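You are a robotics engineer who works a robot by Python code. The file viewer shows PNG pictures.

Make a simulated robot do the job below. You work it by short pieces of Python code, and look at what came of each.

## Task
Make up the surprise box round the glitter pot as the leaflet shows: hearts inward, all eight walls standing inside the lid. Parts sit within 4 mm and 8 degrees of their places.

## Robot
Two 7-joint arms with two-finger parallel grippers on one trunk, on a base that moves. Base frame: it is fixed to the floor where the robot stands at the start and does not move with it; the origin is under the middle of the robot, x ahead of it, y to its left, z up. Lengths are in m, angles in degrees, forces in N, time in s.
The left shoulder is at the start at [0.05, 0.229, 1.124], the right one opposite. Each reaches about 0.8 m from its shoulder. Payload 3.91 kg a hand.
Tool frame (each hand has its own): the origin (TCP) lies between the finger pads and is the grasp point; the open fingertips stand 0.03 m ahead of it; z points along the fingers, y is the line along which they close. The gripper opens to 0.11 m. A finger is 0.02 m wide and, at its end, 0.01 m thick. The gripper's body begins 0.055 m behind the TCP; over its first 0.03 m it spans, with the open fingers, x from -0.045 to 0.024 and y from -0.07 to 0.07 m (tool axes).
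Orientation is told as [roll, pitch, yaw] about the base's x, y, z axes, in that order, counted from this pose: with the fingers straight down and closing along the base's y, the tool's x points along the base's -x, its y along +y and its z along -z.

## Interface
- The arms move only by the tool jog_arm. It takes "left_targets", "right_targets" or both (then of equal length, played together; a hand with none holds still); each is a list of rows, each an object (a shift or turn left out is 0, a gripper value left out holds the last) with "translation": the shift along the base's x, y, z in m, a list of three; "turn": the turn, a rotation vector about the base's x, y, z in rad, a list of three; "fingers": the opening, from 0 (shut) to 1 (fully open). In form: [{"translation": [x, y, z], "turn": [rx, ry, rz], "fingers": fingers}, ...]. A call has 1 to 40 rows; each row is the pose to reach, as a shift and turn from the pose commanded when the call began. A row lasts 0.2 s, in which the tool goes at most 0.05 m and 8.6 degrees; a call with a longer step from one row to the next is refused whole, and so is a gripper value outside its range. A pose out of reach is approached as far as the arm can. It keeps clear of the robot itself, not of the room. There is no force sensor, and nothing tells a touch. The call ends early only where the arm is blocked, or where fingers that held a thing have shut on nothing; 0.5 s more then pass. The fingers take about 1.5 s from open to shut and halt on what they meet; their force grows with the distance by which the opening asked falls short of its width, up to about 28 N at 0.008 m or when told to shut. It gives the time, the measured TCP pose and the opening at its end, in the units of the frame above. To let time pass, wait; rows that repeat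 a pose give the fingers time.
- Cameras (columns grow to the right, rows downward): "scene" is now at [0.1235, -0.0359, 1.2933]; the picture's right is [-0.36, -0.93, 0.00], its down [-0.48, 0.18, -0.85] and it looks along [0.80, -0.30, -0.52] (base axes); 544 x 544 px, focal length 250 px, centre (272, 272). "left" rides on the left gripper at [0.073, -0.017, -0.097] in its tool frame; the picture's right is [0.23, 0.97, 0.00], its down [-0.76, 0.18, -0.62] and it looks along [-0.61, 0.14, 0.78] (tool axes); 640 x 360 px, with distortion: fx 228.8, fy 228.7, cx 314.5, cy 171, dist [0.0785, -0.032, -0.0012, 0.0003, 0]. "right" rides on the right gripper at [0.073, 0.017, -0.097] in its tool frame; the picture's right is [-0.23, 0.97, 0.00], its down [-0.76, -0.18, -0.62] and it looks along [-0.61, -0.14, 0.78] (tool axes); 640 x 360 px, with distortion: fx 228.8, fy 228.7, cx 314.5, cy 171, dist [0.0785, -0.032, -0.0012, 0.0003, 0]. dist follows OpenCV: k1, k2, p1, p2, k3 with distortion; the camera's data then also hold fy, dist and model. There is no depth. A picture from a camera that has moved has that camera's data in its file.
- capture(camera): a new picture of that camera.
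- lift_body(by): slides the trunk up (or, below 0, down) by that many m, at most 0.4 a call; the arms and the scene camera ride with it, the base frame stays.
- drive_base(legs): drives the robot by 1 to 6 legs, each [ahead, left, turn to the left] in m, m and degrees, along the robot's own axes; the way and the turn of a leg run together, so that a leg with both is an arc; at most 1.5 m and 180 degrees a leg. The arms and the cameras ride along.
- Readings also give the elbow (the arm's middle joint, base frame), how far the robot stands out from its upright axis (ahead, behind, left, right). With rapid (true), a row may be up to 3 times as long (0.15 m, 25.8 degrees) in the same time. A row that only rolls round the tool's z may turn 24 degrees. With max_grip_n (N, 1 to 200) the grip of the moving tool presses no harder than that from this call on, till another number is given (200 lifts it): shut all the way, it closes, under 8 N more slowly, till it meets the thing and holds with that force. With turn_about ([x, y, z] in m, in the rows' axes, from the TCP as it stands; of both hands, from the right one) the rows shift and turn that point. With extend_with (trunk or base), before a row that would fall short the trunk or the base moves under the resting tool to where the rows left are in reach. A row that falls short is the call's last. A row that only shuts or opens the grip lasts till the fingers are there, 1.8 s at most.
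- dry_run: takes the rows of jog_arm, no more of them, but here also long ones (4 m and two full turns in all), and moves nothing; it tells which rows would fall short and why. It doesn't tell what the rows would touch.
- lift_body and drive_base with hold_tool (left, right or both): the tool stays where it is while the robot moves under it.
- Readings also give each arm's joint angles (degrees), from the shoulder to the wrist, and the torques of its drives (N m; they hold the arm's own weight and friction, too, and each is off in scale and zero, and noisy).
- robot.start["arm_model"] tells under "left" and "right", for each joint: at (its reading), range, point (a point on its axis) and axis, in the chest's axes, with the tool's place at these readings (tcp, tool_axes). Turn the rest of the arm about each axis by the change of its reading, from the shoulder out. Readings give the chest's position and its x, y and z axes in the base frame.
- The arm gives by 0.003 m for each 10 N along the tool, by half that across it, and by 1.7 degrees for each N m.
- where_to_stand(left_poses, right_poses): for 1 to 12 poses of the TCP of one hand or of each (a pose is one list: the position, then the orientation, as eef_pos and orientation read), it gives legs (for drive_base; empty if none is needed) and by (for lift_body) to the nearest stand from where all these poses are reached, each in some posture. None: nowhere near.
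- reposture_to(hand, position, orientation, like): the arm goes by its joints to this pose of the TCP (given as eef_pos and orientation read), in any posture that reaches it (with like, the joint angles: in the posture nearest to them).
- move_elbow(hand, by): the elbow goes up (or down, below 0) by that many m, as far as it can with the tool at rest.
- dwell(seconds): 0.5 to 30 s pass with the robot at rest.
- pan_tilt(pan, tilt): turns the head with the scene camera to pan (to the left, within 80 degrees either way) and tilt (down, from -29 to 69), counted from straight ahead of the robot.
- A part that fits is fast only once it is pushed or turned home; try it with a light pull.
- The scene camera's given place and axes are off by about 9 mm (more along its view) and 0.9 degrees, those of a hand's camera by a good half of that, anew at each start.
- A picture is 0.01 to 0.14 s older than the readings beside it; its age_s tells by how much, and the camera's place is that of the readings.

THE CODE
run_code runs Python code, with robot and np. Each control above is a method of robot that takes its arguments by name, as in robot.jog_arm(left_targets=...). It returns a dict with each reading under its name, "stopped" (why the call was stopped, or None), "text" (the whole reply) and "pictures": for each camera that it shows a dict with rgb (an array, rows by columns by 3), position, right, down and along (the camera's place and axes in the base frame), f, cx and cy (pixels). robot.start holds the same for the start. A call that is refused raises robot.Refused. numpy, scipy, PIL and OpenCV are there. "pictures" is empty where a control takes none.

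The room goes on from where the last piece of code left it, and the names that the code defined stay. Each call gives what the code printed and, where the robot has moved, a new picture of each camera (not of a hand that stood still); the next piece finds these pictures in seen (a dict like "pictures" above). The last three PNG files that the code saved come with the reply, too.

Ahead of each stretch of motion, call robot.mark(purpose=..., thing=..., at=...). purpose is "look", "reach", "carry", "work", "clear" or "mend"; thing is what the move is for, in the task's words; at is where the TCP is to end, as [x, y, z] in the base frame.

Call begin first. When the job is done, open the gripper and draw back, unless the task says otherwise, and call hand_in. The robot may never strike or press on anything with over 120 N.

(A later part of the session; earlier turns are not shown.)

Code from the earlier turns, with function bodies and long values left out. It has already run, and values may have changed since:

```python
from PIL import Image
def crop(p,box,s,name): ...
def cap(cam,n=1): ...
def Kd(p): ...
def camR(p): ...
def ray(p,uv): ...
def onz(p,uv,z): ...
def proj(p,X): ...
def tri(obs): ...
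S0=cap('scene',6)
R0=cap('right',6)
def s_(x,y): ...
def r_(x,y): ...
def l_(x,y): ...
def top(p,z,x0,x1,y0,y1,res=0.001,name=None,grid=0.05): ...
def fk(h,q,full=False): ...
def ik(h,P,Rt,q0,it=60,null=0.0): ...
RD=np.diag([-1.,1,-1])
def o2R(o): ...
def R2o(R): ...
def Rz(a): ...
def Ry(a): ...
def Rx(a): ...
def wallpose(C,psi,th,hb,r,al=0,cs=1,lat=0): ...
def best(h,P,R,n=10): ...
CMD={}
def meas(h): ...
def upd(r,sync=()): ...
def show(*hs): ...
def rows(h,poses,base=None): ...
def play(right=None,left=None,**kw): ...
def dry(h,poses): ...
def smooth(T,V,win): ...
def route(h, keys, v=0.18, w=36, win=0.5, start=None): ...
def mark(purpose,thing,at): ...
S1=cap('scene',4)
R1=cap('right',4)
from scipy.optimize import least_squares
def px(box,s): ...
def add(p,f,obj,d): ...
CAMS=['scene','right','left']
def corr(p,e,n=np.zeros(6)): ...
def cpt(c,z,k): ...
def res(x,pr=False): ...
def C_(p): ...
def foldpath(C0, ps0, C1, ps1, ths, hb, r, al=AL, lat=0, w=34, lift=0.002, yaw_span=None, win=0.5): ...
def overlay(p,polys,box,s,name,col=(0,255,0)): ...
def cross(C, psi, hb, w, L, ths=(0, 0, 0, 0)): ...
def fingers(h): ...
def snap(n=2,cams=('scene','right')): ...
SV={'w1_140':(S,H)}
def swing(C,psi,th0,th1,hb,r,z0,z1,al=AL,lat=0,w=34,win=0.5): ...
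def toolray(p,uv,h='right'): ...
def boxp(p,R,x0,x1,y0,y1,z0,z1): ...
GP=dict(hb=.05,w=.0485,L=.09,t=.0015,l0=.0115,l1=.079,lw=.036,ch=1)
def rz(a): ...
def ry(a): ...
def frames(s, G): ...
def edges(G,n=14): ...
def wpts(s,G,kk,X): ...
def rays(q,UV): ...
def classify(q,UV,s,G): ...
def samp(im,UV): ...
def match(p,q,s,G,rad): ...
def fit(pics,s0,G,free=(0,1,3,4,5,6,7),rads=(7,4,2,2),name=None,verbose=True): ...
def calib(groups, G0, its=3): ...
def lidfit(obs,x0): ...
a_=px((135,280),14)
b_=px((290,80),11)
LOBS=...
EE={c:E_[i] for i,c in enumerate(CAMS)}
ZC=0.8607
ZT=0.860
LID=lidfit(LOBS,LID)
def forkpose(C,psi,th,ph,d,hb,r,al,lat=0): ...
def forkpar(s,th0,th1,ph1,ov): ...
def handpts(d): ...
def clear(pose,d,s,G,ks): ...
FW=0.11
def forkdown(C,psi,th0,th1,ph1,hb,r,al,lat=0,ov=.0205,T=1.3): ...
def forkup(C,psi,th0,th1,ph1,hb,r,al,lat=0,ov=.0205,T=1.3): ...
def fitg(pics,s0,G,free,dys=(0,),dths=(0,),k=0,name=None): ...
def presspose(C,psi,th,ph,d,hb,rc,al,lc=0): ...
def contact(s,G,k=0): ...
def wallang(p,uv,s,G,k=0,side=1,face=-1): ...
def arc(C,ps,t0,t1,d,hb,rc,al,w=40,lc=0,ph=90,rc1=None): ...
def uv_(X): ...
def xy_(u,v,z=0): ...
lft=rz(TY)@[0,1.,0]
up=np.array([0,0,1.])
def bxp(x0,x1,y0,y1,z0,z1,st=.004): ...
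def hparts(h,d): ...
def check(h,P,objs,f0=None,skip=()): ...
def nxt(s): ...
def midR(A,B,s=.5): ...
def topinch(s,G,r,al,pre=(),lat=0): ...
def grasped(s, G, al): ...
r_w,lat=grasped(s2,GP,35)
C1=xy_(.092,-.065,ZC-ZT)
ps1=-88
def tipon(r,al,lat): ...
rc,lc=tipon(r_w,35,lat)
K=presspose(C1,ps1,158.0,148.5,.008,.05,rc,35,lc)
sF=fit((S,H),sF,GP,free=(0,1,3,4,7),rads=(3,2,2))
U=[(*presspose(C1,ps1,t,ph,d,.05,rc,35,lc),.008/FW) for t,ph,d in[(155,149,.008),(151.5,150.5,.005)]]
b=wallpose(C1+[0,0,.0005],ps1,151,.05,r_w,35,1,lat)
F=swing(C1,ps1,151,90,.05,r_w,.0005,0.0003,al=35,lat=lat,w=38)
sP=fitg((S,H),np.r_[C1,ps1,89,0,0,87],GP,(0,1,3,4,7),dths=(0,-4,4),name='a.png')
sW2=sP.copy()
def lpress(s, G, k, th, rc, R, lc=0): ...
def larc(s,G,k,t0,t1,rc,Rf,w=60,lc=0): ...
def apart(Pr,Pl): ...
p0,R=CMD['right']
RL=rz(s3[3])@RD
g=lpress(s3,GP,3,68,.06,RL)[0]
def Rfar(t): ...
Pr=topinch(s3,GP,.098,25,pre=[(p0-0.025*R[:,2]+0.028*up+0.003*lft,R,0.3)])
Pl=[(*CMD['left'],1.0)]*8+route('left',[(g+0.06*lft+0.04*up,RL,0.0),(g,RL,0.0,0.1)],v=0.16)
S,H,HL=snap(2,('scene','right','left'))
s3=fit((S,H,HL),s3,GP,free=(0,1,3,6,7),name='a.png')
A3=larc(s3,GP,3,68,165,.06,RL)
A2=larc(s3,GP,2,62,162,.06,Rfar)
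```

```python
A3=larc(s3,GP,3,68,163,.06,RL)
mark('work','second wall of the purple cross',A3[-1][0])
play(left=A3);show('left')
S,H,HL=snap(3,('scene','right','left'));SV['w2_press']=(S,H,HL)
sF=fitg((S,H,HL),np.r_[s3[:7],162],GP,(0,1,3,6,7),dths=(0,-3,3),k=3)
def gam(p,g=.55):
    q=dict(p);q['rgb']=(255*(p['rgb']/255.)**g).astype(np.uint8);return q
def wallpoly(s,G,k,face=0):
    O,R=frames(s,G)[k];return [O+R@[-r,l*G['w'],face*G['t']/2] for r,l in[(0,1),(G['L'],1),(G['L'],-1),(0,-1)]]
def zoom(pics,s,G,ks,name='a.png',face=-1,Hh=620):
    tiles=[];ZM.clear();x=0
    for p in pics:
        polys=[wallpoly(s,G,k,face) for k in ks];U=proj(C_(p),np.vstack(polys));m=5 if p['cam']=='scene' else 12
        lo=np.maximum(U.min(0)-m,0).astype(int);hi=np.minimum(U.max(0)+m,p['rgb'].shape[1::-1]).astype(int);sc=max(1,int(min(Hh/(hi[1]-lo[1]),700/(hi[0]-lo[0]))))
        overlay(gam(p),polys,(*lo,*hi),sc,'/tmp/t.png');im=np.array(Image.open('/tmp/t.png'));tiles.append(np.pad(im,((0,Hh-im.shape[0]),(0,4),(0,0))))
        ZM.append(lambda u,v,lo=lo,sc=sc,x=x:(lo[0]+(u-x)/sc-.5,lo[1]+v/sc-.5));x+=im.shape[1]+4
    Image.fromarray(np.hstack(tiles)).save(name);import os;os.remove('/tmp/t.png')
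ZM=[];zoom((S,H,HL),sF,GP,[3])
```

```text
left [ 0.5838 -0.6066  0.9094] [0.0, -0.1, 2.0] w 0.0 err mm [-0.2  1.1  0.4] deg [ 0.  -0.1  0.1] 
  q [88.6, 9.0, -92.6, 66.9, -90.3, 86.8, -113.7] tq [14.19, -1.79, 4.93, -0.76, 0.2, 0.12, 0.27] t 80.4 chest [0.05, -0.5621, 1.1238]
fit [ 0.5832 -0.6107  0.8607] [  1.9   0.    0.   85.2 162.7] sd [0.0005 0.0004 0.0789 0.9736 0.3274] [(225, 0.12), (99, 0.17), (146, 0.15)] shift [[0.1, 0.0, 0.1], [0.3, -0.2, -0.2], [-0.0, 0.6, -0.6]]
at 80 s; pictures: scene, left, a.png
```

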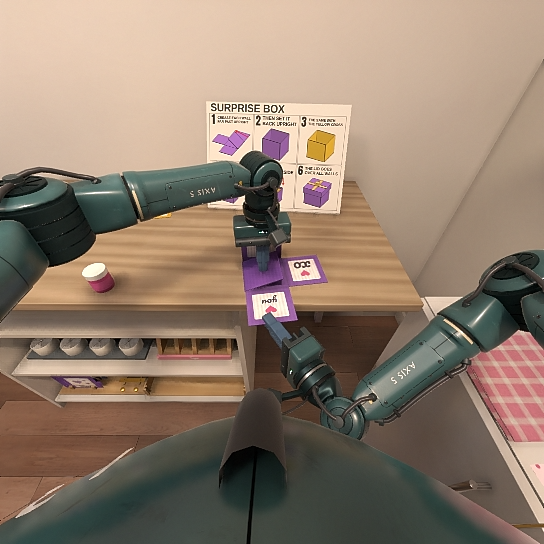

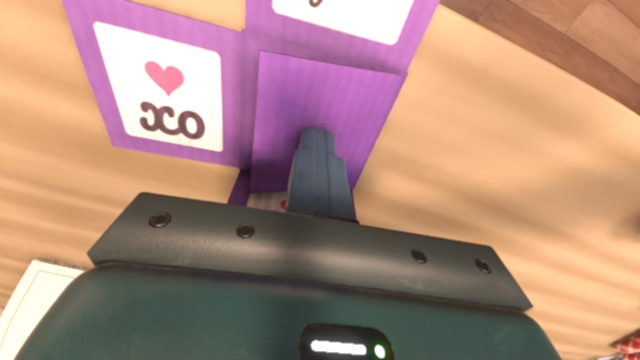

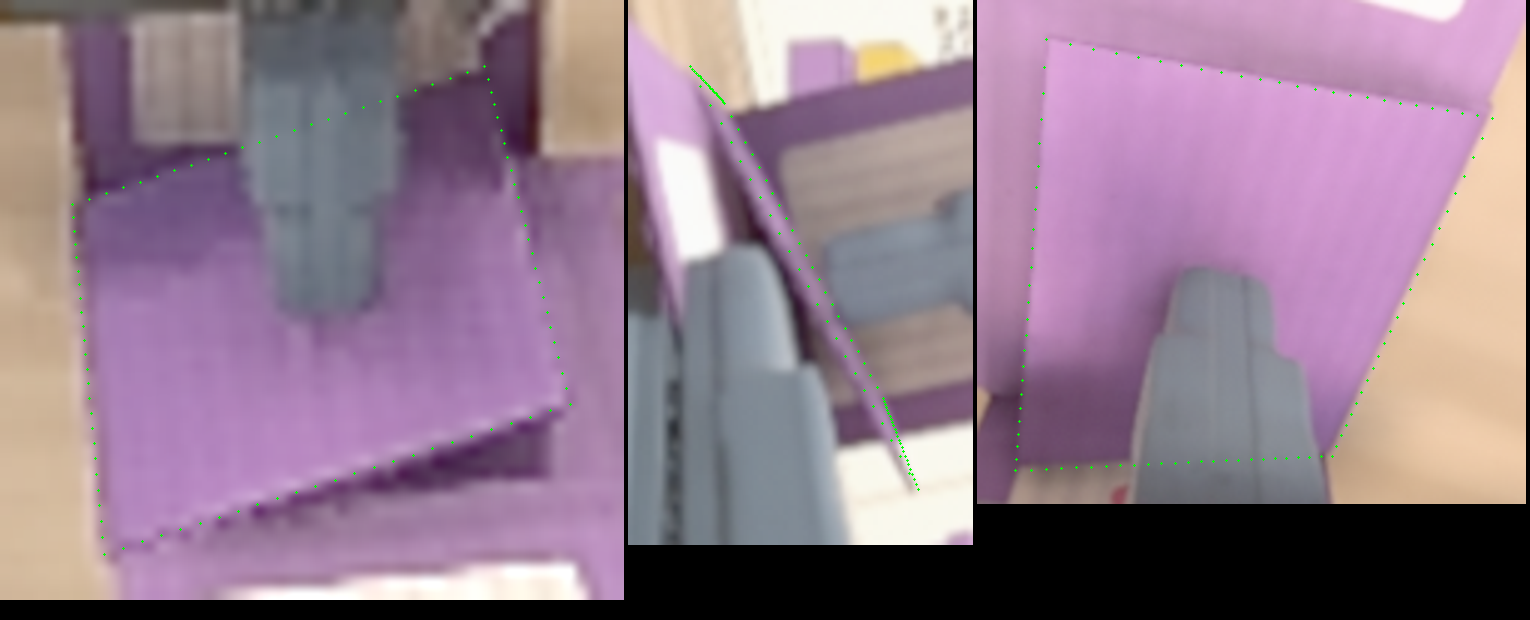

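```python
play(left=[lpress(s3,GP,3,165.1,.06,RL)]);show('left')
S,H,HL=snap(2,('scene','right','left'));sF=fit((S,H,HL),np.r_[sF[:6],86.6,165],GP,free=(0,1,3,7),rads=(3,2,2))
B3=larc(s3,GP,3,165,76,.06,RL);mark('work','second wall of the purple cross',B3[-1][0])
play(left=B3);show('left')
S,H,HL=snap(2,('scene','right','left'));s3=fitg((S,H,HL),np.r_[s3[:7],90],GP,(0,1,3,6,7),dths=(0,-3,3),k=3,name='a.png')
```

```text
left [ 0.5833 -0.607   0.9078] [0.0, -0.1, 2.0] w 0.0 err mm [-0.7  1.3  0.9] deg [ 0.  -0.1  0.1] 
  q [88.4, 8.9, -92.6, 66.7, -90.4, 86.6, -113.7] tq [14.26, -1.66, 4.39, -0.81, 0.14, 0.21, 0.21] t 80.9 chest [0.0499, -0.5621, 1.1238]
fit [ 0.584  -0.6105  0.8607] [  1.8   0.    0.   86.6 165. ] sd [0.0005 0.0004 0.0788 0.3212] [(223, 0.12), (98, 0.18), (147, 0.17)] shift [[0.0, -0.2, 0.2], [0.3, -0.4, -0.4], [-0.3, -0.4, 0.3]]
left [ 0.5807 -0.5336  0.9511] [0.0, -0.1, 2.0] w 0.0 err mm [-0.9  1.7  2.4] deg [ 0.  -0.1  0.1] 
  q [92.2, 22.1, -90.5, 79.0, -88.2, 90.6, -114.7] tq [14.36, -0.77, 5.59, -0.78, 0.2, 0.19, 0.09] t 83.4 chest [0.0499, -0.5621, 1.1238]
fit [ 0.5833 -0.6108  0.8607] [ 1.9  0.   0.  86.5 90.4] sd [0.0006 0.0004 0.0916 0.2589 0.1616] [(308, 0.15), (126, 0.13), (152, 0.16)] shift [[0.2, -0.0, 0.2], [0.2, -0.1, -0.4], [0.0, 0.6, -0.3]]
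at 83 s; pictures: scene, left
```

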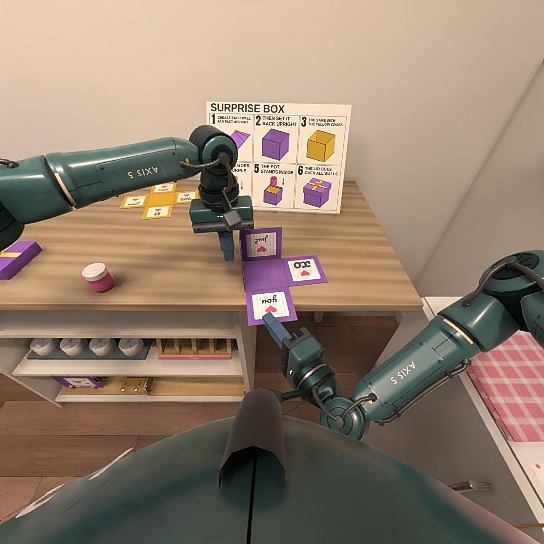

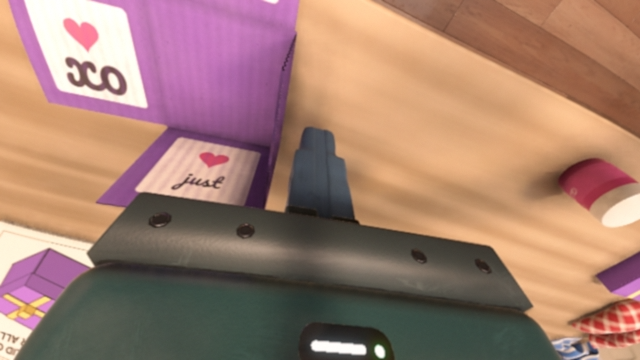

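```python
CMD['left']=(CMD['left'][0]+[-.0004,.0011,.0010],CMD['left'][1])
g,Rg=lpress(s3,GP,2,64,.06,Rfar(64));B=rz(s3[3])
via=s3[:3]+B@[.088,.078,.088]
Pl=route('left',[(via,Rg),(g,Rg)],v=0.14,win=.4);check('left',Pl,[(s3,GP)])
A2=larc(s3,GP,2,64,158.5,.06,Rfar);txt=dry('left',Pl+A2);print(txt);assert 'every' in txt
mark('work','first wall of the purple cross',A2[-1][0])
play(left=Pl+A2);show('left')
S,H,HL=snap(3,('scene','right','left'));SV['w1_press']=(S,H,HL)
sF=fitg((S,H,HL),np.r_[s3[:6],158.5,90],GP,(0,1,3,6,7),dths=(0,-3,3),k=2);zoom((S,H,HL),sF,GP,[2])
```

```text
8 rows {'f+:o0w2': (10.8, 7), 'f-:o0w2': (10.8, 7), 'f-:o0w3': (11.4, 0)}
every row is in reach
left [ 0.5883 -0.6114  0.9126] [0.0, 0.0, 2.0] w 0.0 err mm [ 0.5 -0.8 -0.8] deg [0.  0.  0.1] 
  q [88.2, 7.9, -91.3, 64.7, -91.0, 87.8, -114.6] tq [15.41, -1.13, 4.44, -0.88, 0.12, 0.15, 0.23] t 87.2 chest [0.05, -0.5621, 1.1238]
fit [ 0.5831 -0.6116  0.8607] [  1.9   0.    0.  160.2  90.1] sd [0.0005 0.0004 0.0888 0.2315 0.1481] [(202, 0.13), (74, 0.37), (179, 0.13)] shift [[0.5, -0.0, 0.2], [0.3, 0.4, -0.4], [0.8, 1.4, -0.8]]
at 87 s; pictures: scene, left, a.png
```

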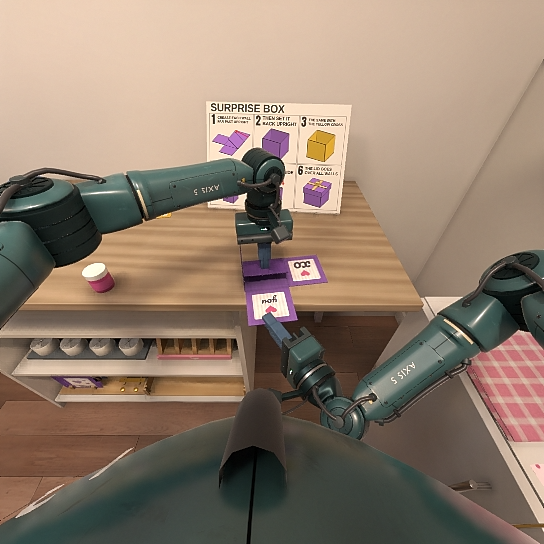

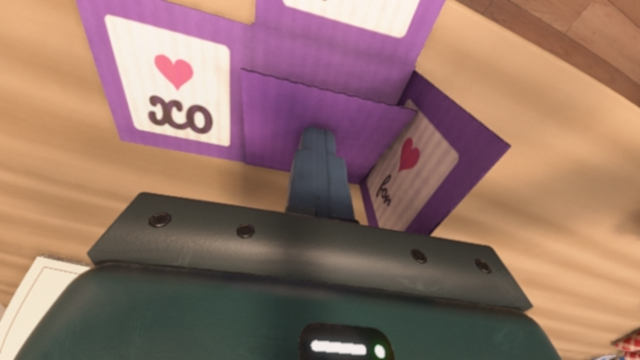

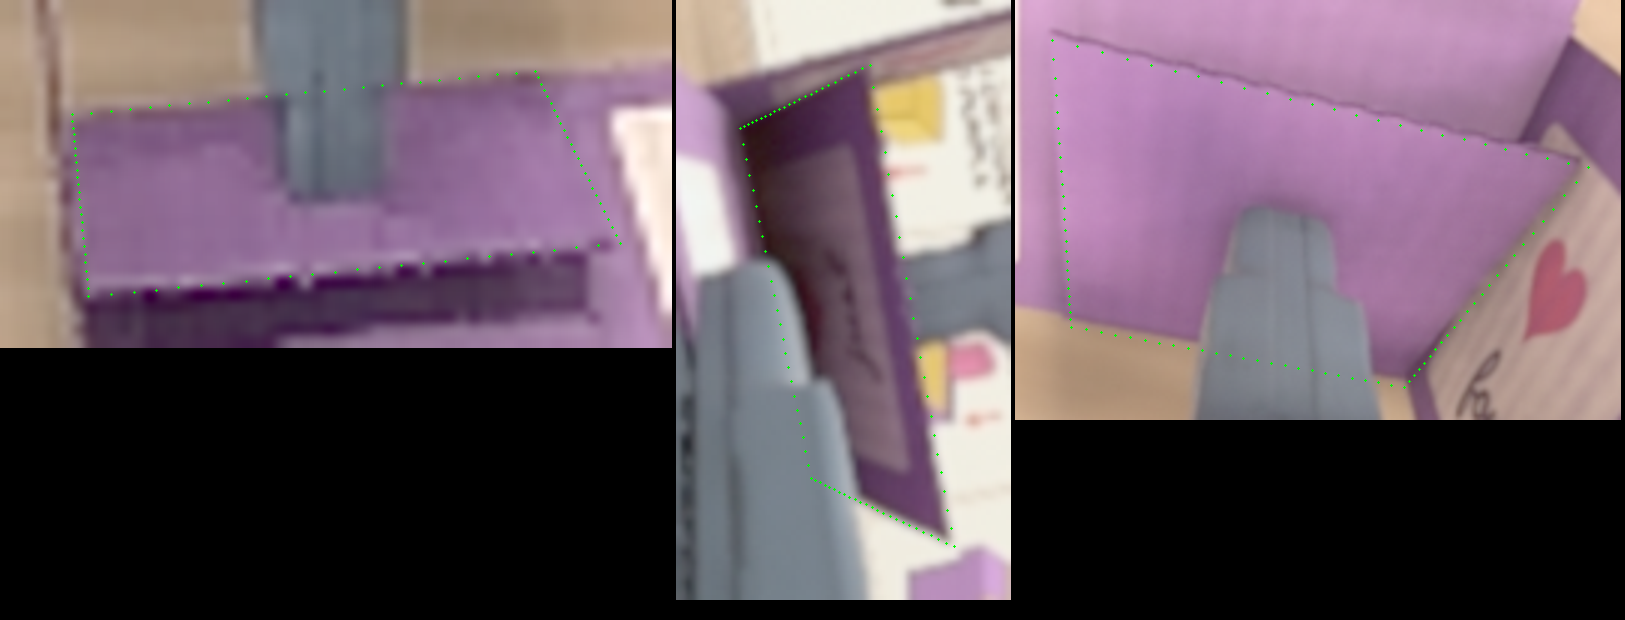

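```python
fit((S,H,HL),np.r_[sF,0,0],GP,free=(0,1,2,3,4,6,7,9),rads=(2,2))
B2=larc(s3,GP,2,158.5,70,.06,Rfar);mark('work','first wall of the purple cross',B2[-1][0])
play(left=B2);show('left')
S,H,HL=snap(2,('scene','right','left'));s3=fitg((S,H,HL),np.r_[s3[:6],90,90],GP,(0,1,3,6,7),dths=(0,-3,3),k=2,name='b.png');SV['w12_done']=(S,H,HL)
```

```text
fit [ 0.5832 -0.6116  0.8599] [  1.8  -0.    0.  160.1  90.1   0.   -0. ] sd [0.0006 0.0004 0.0005 0.0909 0.3393 0.2686 0.1457 0.1319] [(203, 0.15), (75, 0.34), (180, 0.12)] shift [[0.5, 0.2, 0.3], [-0.4, 0.6, -0.4], [0.7, 1.0, -0.1]]
left [ 0.6591 -0.6083  0.9472] [0.0, -12.0, 2.0] w 0.0 err mm [ 1. -0. -1.] deg [0.  0.  0.1] 
  q [92.1, 4.0, -92.4, 53.3, -97.2, 83.0, -121.6] tq [15.19, -1.37, 4.0, -1.34, 0.07, -0.07, 0.15] t 89.7 chest [0.0499, -0.5621, 1.1238]
fit [ 0.5843 -0.6106  0.8607] [ 1.8  0.   0.  89.6 90. ] sd [0.0005 0.0004 0.0812 0.1165 0.1192] [(309, 0.15), (132, 0.15), (137, 0.15)] shift [[0.1, -0.2, 0.4], [0.2, -0.4, -0.5], [-0.2, 0.3, -0.4]]
at 90 s; pictures: scene, left
```

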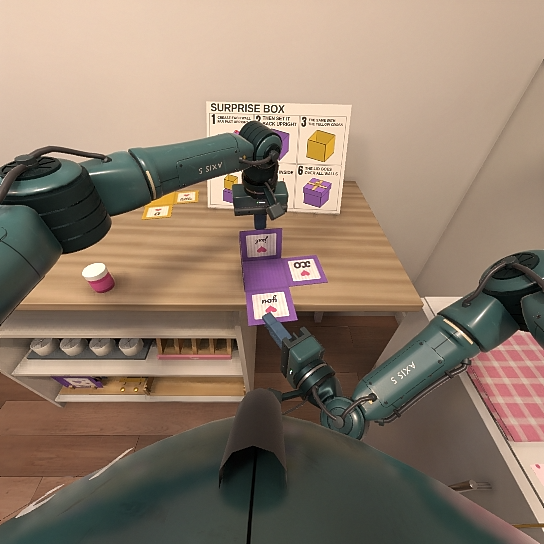

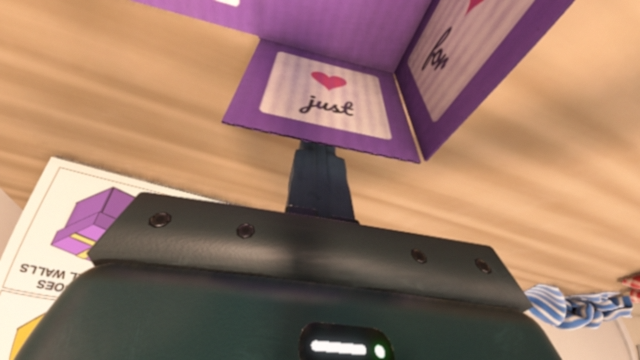

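```python
pl,Rl=CMD['left'];WAIT=xy_(.12,.21,.145)
Pl=route('left',[(pl+0.045*up+0.01*lft,Rl),(WAIT,RL)],v=0.2,win=.4);check('left',Pl,[(s3,GP)])
r_w,lat=grasped(s3,GP,25);ps0=sW2[3]+90
C0=CMD['right'][0]-(wallpose([0,0,0],ps0,0,.05,r_w,25,1,lat)[0]);C1=xy_(.092,-.065,ZC-ZT);ps1=-88
F=foldpath(C0,ps0,C1,ps1,[0,128,82],.05,r_w,25,lat,w=39,lift=.0007,yaw_span=(8,126),win=.4)
def heldstate(P,G,r,al,lat,others):
    def f(i):
        p,R=P[i][:2];Rw=R@(rz(al)@np.array([[0,1,0],[0,0,1],[1,0,0.]]).T).T;psi=np.degrees(np.arctan2(-Rw[0,1],Rw[1,1]));Q=rz(-psi)@Rw;th=np.degrees(np.arctan2(Q[0,2],Q[0,0]))
        return np.r_[p-wallpose([0,0,0],psi,th,G['hb'],r,al,1,lat)[0],psi,th,others]
    return f
hs=heldstate(F,GP,r_w,25,lat,[0,89.6,90]);print(max(hs(i)[4] for i in range(len(F))));check('right',F,[(hs,GP)],0,skip=[(0,0)])
mark('clear','first wall of the purple cross',WAIT);play(left=Pl)
txt=dry('right',F);print(txt);assert 'every' in txt
mark('work','third wall of the purple cross',F[-1][0]);play(right=F)
mark('clear','third wall of the purple cross',F[-1][0]);play(right=[(*F[-1],.85)]);show()
S,H=snap();sP=fitg((S,H),np.r_[C1,ps1,55,0,89,89.5],GP,(0,1,3,4,6,7),dths=(0,-5,5,10),name='a.png')
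```

```text
10 rows {'f+:o0w2': (11.7, 0), 'f-:o0w2': (11.8, 0)}
TCP on wall [-0.0991  0.0004 -0.0002]
124.15498193150341
29 rows {'body:o0w2': (7.3, 21), 'f+:o0w2': (17.2, 21)}
every row is in reach
right [ 0.5802 -0.5461  0.9584] [9.0, 24.6, -174.4] w 0.0939 err mm [-1.2 -0.2 -1.1] deg [-0.2  0.1 -0.2] 
  q [78.0, -3.2, -73.6, 76.2, 47.5, -99.5, -119.6] tq [15.22, -2.1, 5.48, 2.33, -0.32, 0.04, 0.01] t 99.9 chest [0.0502, -0.5613, 1.1246]
fit [ 0.5813 -0.6249  0.8607] [-88.6  59.5   0.   87.6  88.3] sd [0.0006 0.0006 0.085  0.1433 0.1485 0.0912] [(306, 0.12), (265, 0.14)] shift [[0.0, -0.0, -0.1], [-0.0, 0.1, -0.5]]
at 100 s; pictures: scene, right, left, a.png
```

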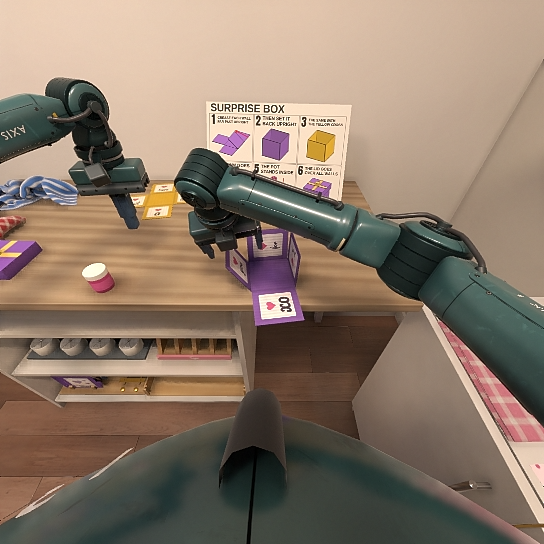

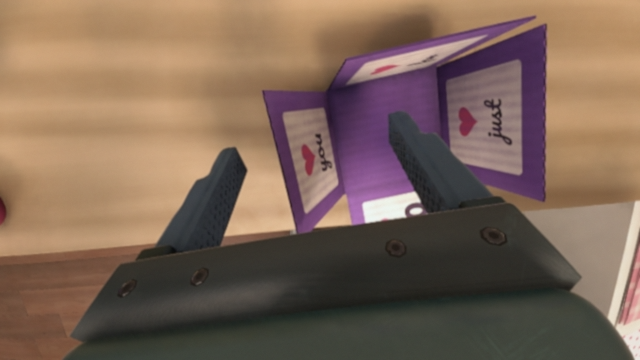

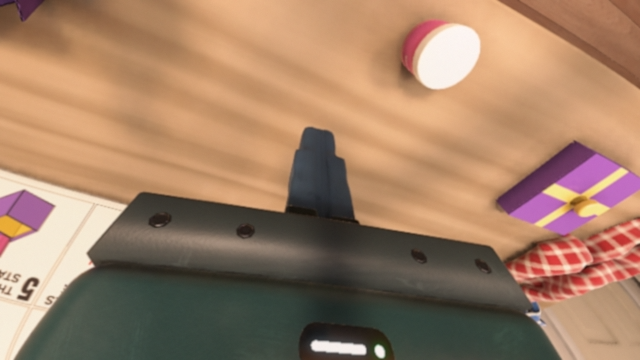

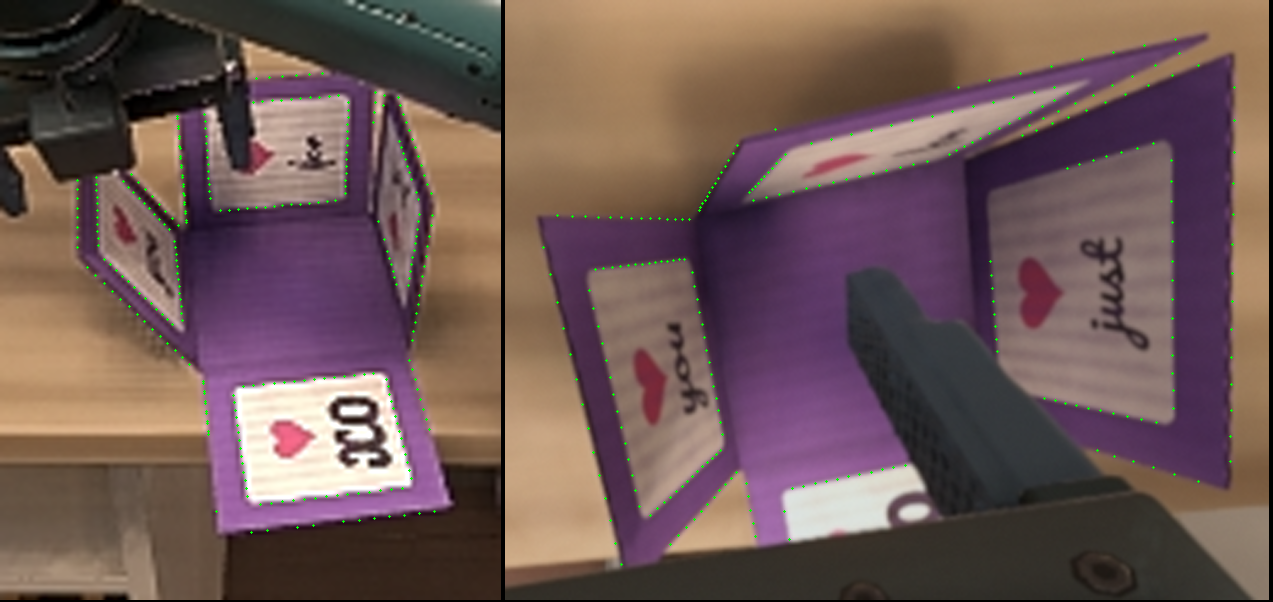

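```python
SV['w3_free']=(S,H);L4=snap(4,('left',))[0];S4=S
crop(L4,(490,130,640,245),8,'a.png');crop(L4,(390,10,490,100),8,'b.png')
def lidpolys(x):
    c=lambda a,b,t:np.array([x[0],x[1],ZT+t*x[4]])+rz(x[2])@[a*x[3],b*x[3],0]
    return [[c(a,b,t) for a,b in[(1,1),(1,-1),(-1,-1),(-1,1)]] for t in(0,1)]
print([((proj(C_(L4),P)+.5-[490,130])*8).round() for P in lidpolys(LID)])
```

```text
[array([[ 479.,  733.],
       [  53.,  572.],
       [ 686.,   99.],
       [1107.,  329.]]), array([[ 597.,  852.],
       [ 155.,  690.],
       [ 856.,  205.],
       [1266.,  441.]])]
at 100 s; pictures: a.png, b.png
```

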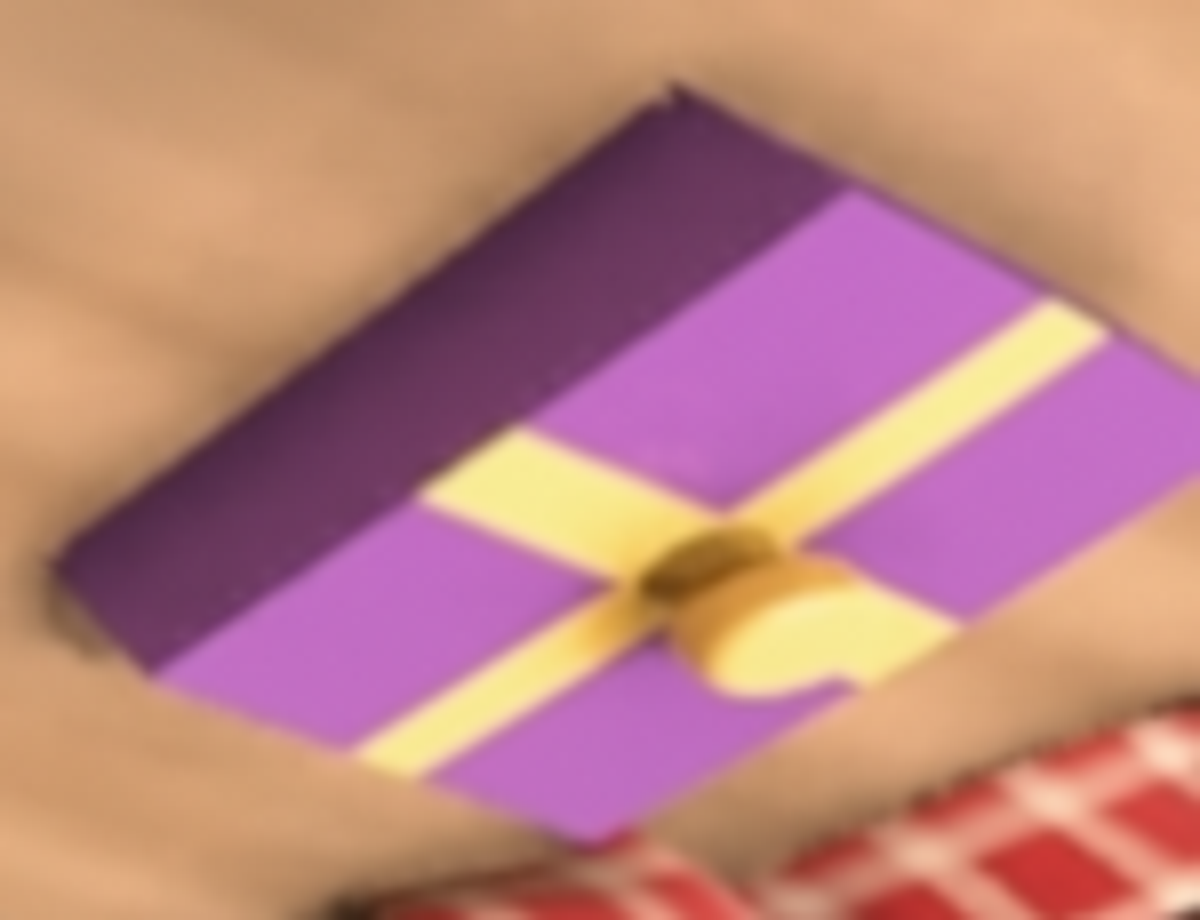

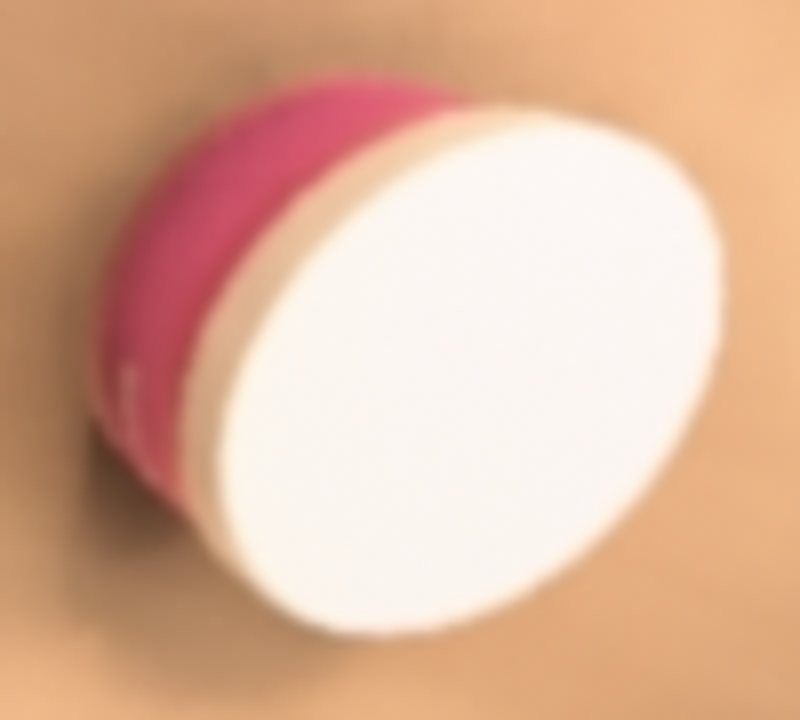

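```python
c_=px((490,130),8)
LO=LOBS+[(L4,(-1,-1,1),c_(852,187)),(L4,(1,-1,1),c_(150,682)),(L4,(1,1,1),c_(588,848)),(L4,(1,-1,0),c_(42,562)),(L4,(-1,-1,0),c_(668,80))]
def f(x,pr=False):
    o=[]
    for p,(a,b,t),uv in LO:
        q=corr(p,EE[p['cam']],np.r_[0,0,0,x[6+3*CAMS.index(p['cam']):9+3*CAMS.index(p['cam'])]]);h=x[3] if t else x[5]
        o+=list((proj(q,np.array([x[0],x[1],ZT+t*x[4]])+rz(x[2])@[a*h,b*h,0])[0]-uv)/.35)
    return np.r_[o,x[6:]/.002]
so=least_squares(f,np.r_[LID,LID[3],np.zeros(9)],x_scale='jac');print(so.x,np.sqrt(np.diag(np.linalg.inv(so.jac.T@so.jac)))[:6],so.fun.round(1));LID2=so.x[:6].copy()
print('knob top',tri([(C_(L4),c_(800,640)),(C_(S1),a_(512,300)),(C_(R1),b_(497,500))]))
d_=px((390,10),8);rim=[d_(*u) for u in[(218,470),(270,300),(400,170),(560,120),(690,180),(724,290),(660,470),(520,598),(380,634),(265,580)]]
X,_=tri([(C_(L4),d_(465,375)),(C_(S0),(130+618/4-.5,225+303/4-.5)),(C_(R0),r_(1142,302)),(C_(SV['w1_free2'][1]),(22,268.5))]);print('pot top',X,_)
Q=np.array([onz(C_(L4),u,X[2]) for u in rim]);so=least_squares(lambda c:np.linalg.norm(Q[:,:2]-c[:2],axis=1)-c[2],[X[0],X[1],.02]);print(so.x,so.fun);POT=np.r_[so.x[:2],X[2],so.x[2]];print(uv_(POT))
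```

```text
[ 0.6897  0.0163 -8.4771  0.0543  0.0289  0.0541 -0.0002  0.002   0.0001 -0.0014  0.0034  0.0008 -0.0003  0.0036  0.003 ] [0.0009 0.0007 0.1728 0.0002 0.0003 0.0002] [ 1.1  0.1 -1.2  0.4  0.6 -1.   1.2  1.3  0.  -1.  -1.4  0.4 -0.7 -0.6  1.1 -2.5  0.9  3.7  0.1 -1.  -0.1  1.3 -0.2  1.6 -1.1  0.2  0.5 -1.5  0.1 -0.9  1.4
  1.1 -0.1  1.   0.1 -0.7  1.7  0.4 -0.2  1.8  1.5]
knob top (array([0.6902, 0.0177, 0.9047]), [np.float64(0.001980446366624047), np.float64(0.00138467754966428), np.float64(0.0006926371789876864)])
pot top [ 0.5818 -0.2525  0.91  ] [np.float64(0.0018921383936405438), np.float64(0.0025397957831462758), np.float64(0.001457045261187813), np.float64(0.00023729786652577402)]
[ 0.5825 -0.2533  0.0219] [-0.      0.0004  0.0003 -0.0001 -0.0003 -0.0002  0.0001  0.0005  0.0001 -0.0007]
[0.0503 0.2889 0.05  ]
at 100 s; pictures: none, as the robot has not moved
```

```python
s4=nxt(sP);p0,R=CMD['right']
Pr=topinch(s4,GP,.098,25,pre=[(p0-0.025*R[:,2]+0.022*up,R,0.7)],lat=.012);check('right',Pr,[(s4,GP)]);txt=dry('right',Pr);print(txt);assert 'every' in txt
RL=rz(s4[3])@RD
def lstart(s,G,k,R,rc):
    th=np.radians(s[4+k]);B=rz(s[3]+90*k);a=lpress(s,G,k,90,rc,R)[0];return a+B@[-(G['L']*np.cos(th)+.012),0,0]
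g=lstart(s4,GP,3,RL,.06)
Pl=[CMD['left']]*13+route('left',[(g+0.04*lft+0.012*up,RL),(g,RL,None,0.1)],v=0.16);check('left',Pl,[(s4,GP)]);assert apart(Pr,Pl)>.06
mark('reach','fourth wall of the purple cross',Pr[-1][0])
play(right=Pr,left=Pl);play(right=[(*CMD['right'],0.0)]);show('right','left')
ps0=s4[3];S,H,HL=snap(2,('scene','right','left'));s4=fit((S,H,HL),s4,GP,free=(0,1,3,5,6,7),name='a.png');SV['w4_hold']=(S,H,HL)
```

```text
21 rows {'f+:o0w0': (10.2, 20), 'f-:o0w3': (14.3, 3), 'f-:o0w0': (10.2, 20)}
every row is in reach
23 rows {'f-:o0w3': (7.6, 22)}
hands apart 0.103 1
right [ 0.4339 -0.6172  0.8618] [90.1, 0.0, -63.7] w 0.0007 err mm [ 0.9 -0.8  1.1] deg [ 0.  -0.1 -0.1] 
  q [75.2, 23.0, -136.7, 120.2, -48.1, -85.5, -146.6] tq [10.12, -0.57, 3.59, 3.32, -0.55, -0.49, 0.07] t 106.1 chest [0.0501, -0.5613, 1.1251]
left [ 0.5768 -0.5075  0.9493] [0.0, 0.1, 1.3] w 0.0 err mm [-1.6 -1.2 -1.4] deg [-0.   0.1 -0.1] 
  q [93.0, 26.9, -91.8, 82.9, -87.2, 90.0, -116.2] tq [13.77, -0.94, 5.67, -1.28, 0.19, 0.17, 0.2] t 106.1 chest [0.0501, -0.5613, 1.1251]
fit [ 0.582  -0.6253  0.8607] [ 1.4  0.  87.8 88.2 59.2] sd [0.0005 0.0004 0.0731 0.143  0.16   0.1134] [(331, 0.12), (177, 0.16), (227, 0.2)] shift [[0.1, -0.2, 0.3], [0.3, 0.7, -0.2], [0.9, 0.4, -0.2]]
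at 106 s; pictures: scene, right, left, a.png
```

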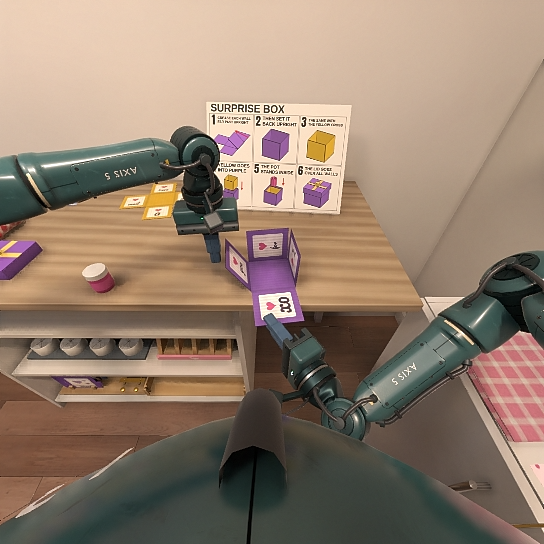

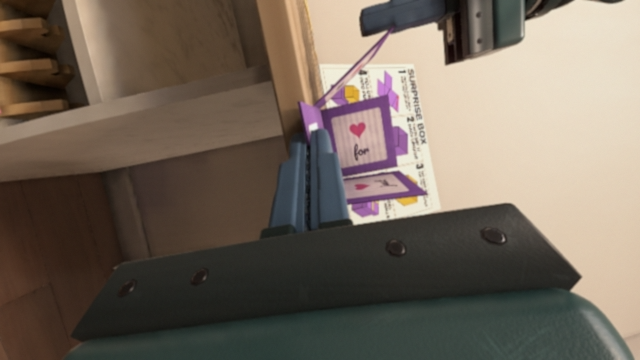

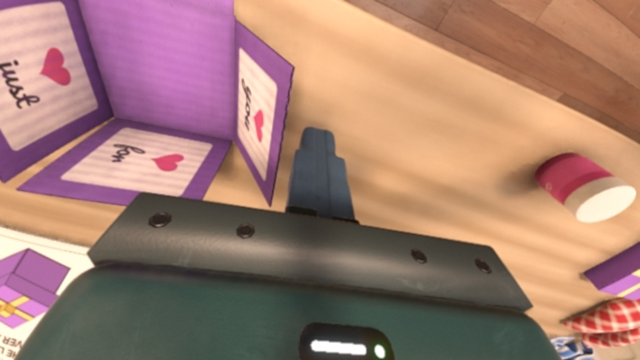

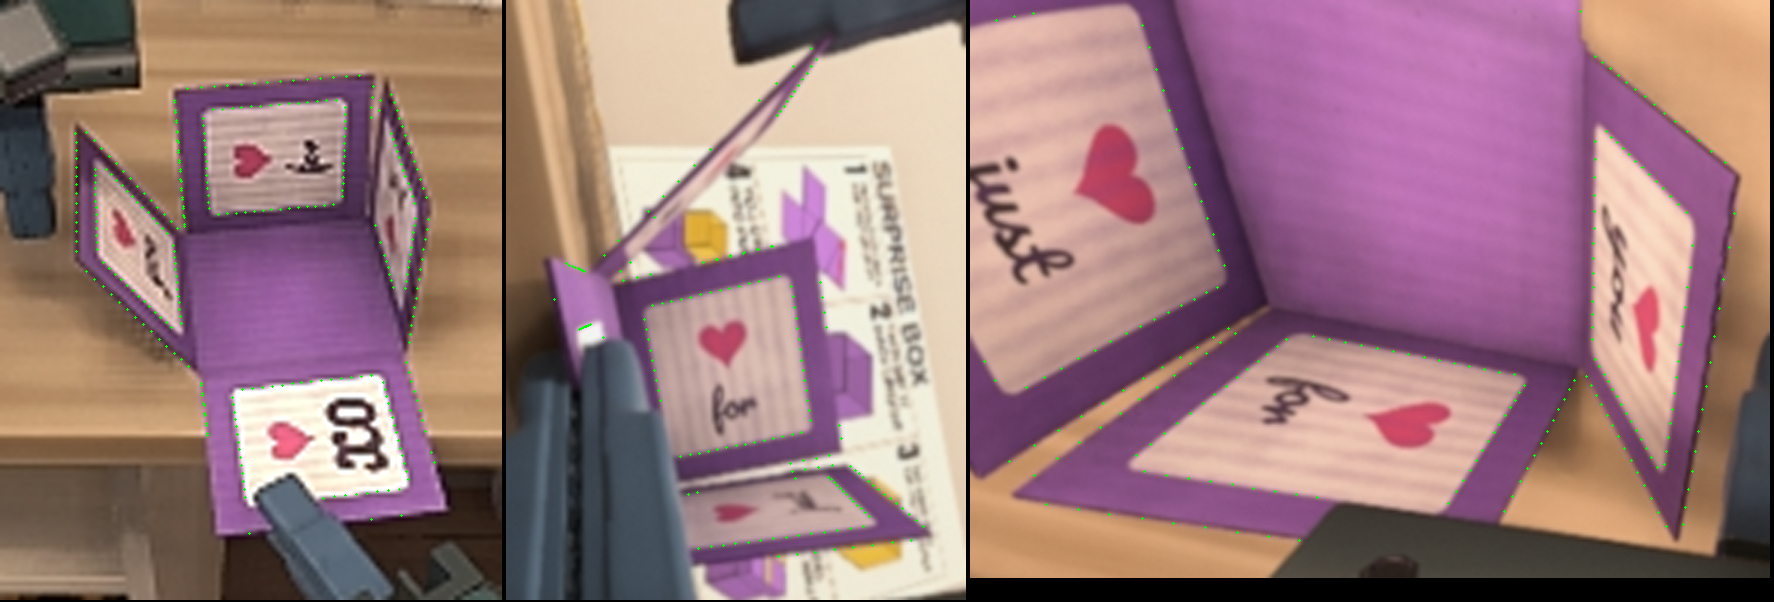

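```python
CMD['left']=(CMD['left'][0]+[-.0003,-.0007,-.0008],CMD['left'][1])
def lpush(s,G,k,th1,rc,R,lc=0,v=0.075):
    th=np.radians(s[4+k]);B=rz(s[3]+90*k);a=lpress(s,G,k,90,rc,R,lc)[0];L=G['L']
    keys=[(a+B@[-(L*np.cos(th)+.008),0,L*(np.sin(th)-1)-.001],R)]+[(a+B@[-(L*np.cos(t)+.003),0,L*(np.sin(t)-1)],R) for t in np.linspace(th,np.pi/2,5)[1:]]+[lpress(s,G,k,t,rc,R,lc) for t in np.linspace(97,th1,10)]
    return route('left',keys,v=v,win=.3)
A3=lpush(s4,GP,3,154.5,.06,RL);check('left',A3,[(s4,GP)],skip=[(0,3)])
mark('work','third wall of the purple cross',A3[-1][0])
play(left=A3);show('left')
S,H,HL=snap(3,('scene','right','left'))
sF=fitg((S,H,HL),np.r_[s4[:7],155],GP,(0,1,3,5,6,7),dths=(0,-3,3),k=3);zoom((S,H,HL),sF,GP,[3])
```

```text
11 rows {}
left [ 0.5829 -0.6201  0.9162] [0.1, 0.1, 1.3] w 0.0 err mm [ 1.1 -1.1 -1.1] deg [ 0.1  0.1 -0.1] 
  q [89.5, 6.6, -92.8, 64.5, -89.1, 87.4, -114.3] tq [14.58, -0.6, 4.54, -0.47, 0.16, 0.04, 0.27] t 108.6 chest [0.0501, -0.5614, 1.1251]
fit [ 0.5826 -0.6265  0.8607] [  1.    0.   88.   86.4 154.9] sd [0.0005 0.0004 0.081  0.1289 0.8888 0.4218] [(175, 0.13), (135, 0.22), (119, 0.21)] shift [[0.1, -0.3, 0.3], [-0.2, -0.2, -0.2], [-0.1, 0.1, -0.5]]
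at 109 s; pictures: scene, left, a.png
```

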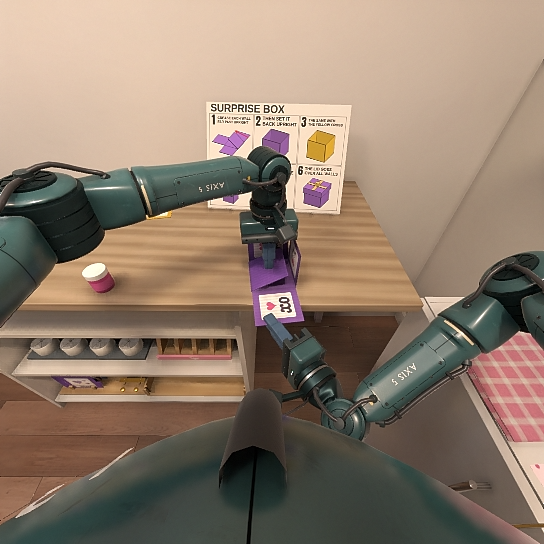

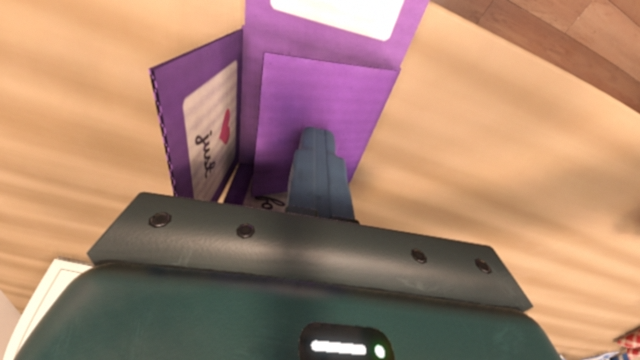

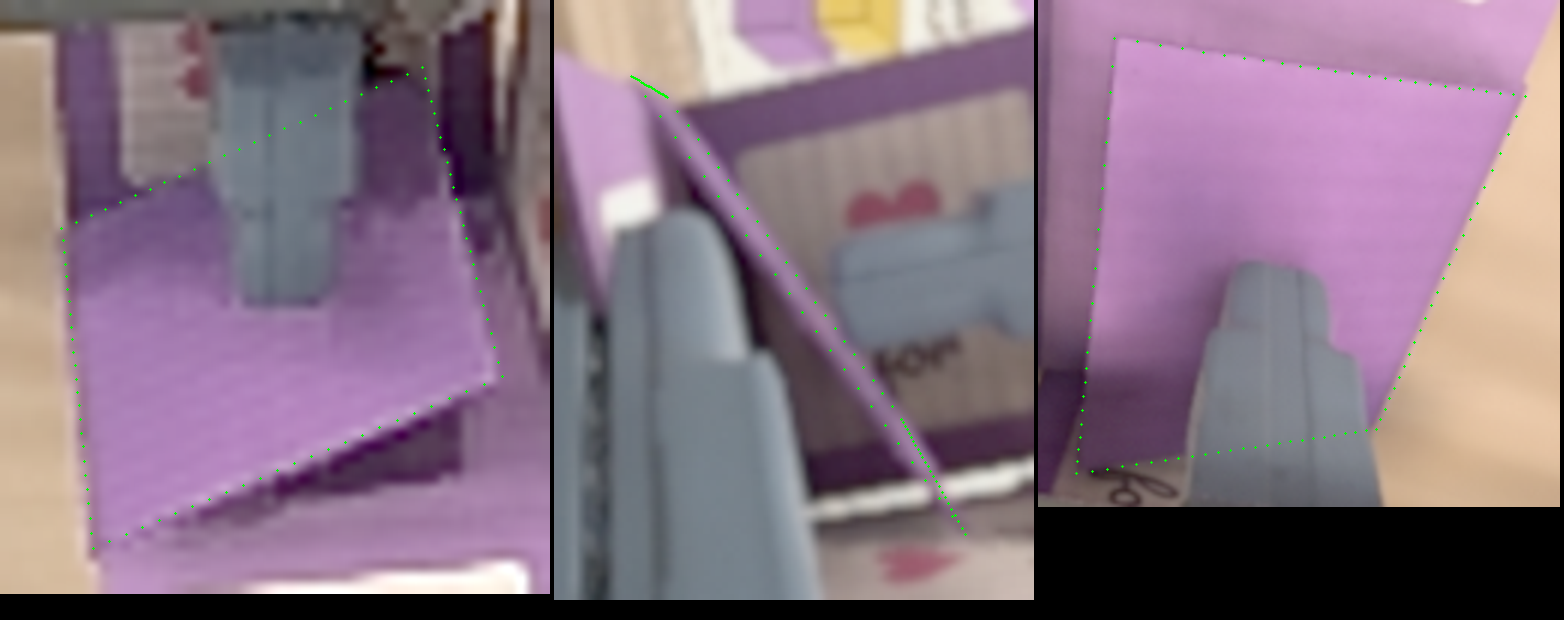

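```python
play(left=[lpress(s4,GP,3,155.5,.06,RL)]);show('left')
S,H,HL=snap(2,('scene','right','left'));sF=fit((S,H,HL),np.r_[sF[:6],88.2,156],GP,free=(0,1,3,7),rads=(3,2,2))
B3=larc(s4,GP,3,155.5,76,.06,RL);mark('work','third wall of the purple cross',B3[-1][0])
play(left=B3)
S,H,HL=snap(2,('scene','right','left'));s4b=fitg((S,H,HL),np.r_[s4[:7],90],GP,(0,1,3,5,6,7),dths=(0,-4,4,-8),k=3,name='b.png')
```

```text
left [ 0.5821 -0.6204  0.9161] [0.1, 0.1, 1.3] w 0.0 err mm [ 0.3 -0.9 -0.2] deg [ 0.1  0.1 -0.1] 
  q [89.4, 6.4, -92.8, 64.2, -89.1, 87.3, -114.4] tq [14.98, -0.84, 4.7, -0.92, 0.25, 0.16, 0.23] t 109.2 chest [0.0501, -0.5614, 1.1251]
fit [ 0.5818 -0.6262  0.8607] [  1.    0.   88.   88.2 155.9] sd [0.0005 0.0004 0.0826 0.4165] [(174, 0.13), (134, 0.21), (117, 0.25)] shift [[0.1, -0.1, 0.2], [-0.2, -0.1, -0.7], [-0.3, 0.5, 0.0]]
fit [ 0.5826 -0.626   0.8607] [ 1.1  0.  87.9 88.  82.9] sd [0.0005 0.0004 0.0839 0.1233 0.2083 0.1138] [(229, 0.12), (153, 0.19), (210, 0.19)] shift [[0.0, -0.3, 0.2], [-0.4, -0.3, -0.6], [-0.4, 0.7, -0.8]]
at 111 s; pictures: scene, left, b.png
```

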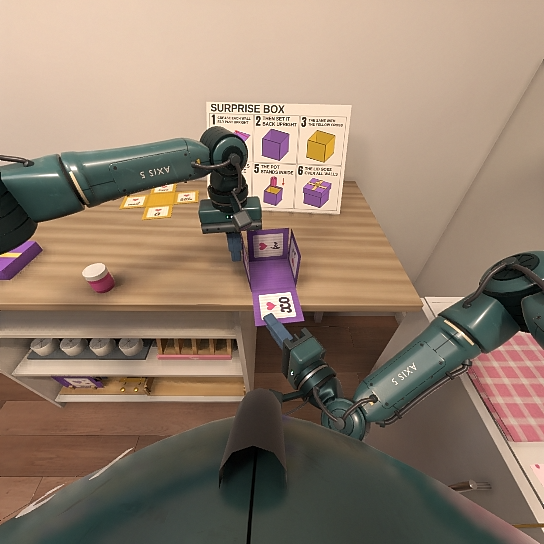

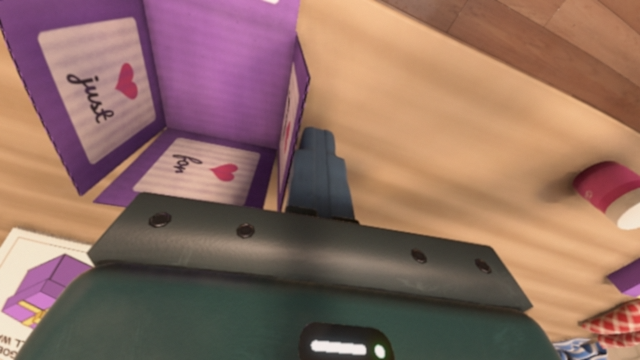

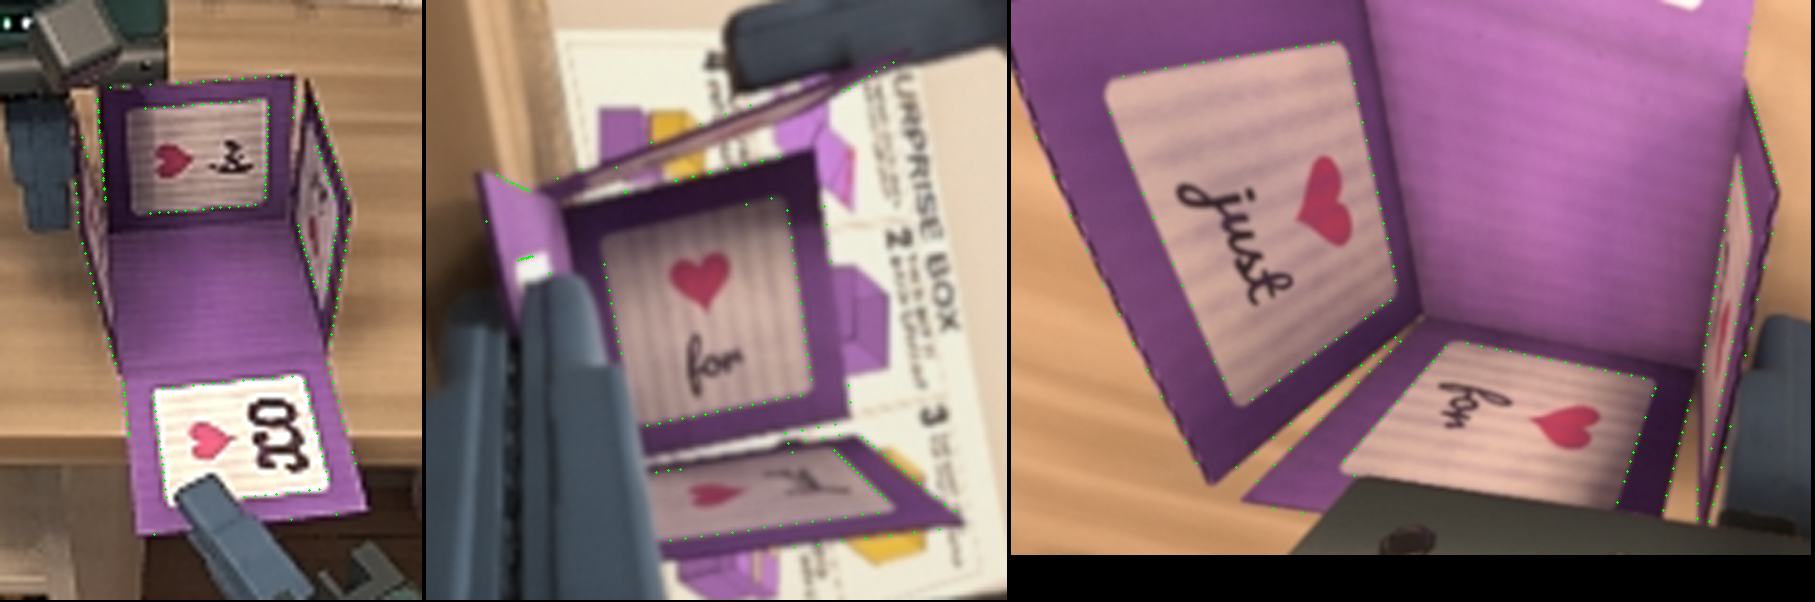

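```python
play(left=larc(s4,GP,3,76,68,.06,RL))
S,H,HL=snap(2,('scene','right','left'));s4b=fitg((S,H,HL),s4b,GP,(0,1,3,5,6,7),dths=(0,-3),k=3)
```

```text
fit [ 0.5826 -0.6263  0.8607] [ 1.1  0.  87.9 88.1 80. ] sd [0.0005 0.0004 0.0805 0.1217 0.1905 0.1025] [(274, 0.13), (169, 0.18), (219, 0.16)] shift [[0.2, -0.3, 0.3], [-0.3, -0.0, -0.5], [0.0, 0.9, -1.0]]
at 112 s; pictures: scene, left
```

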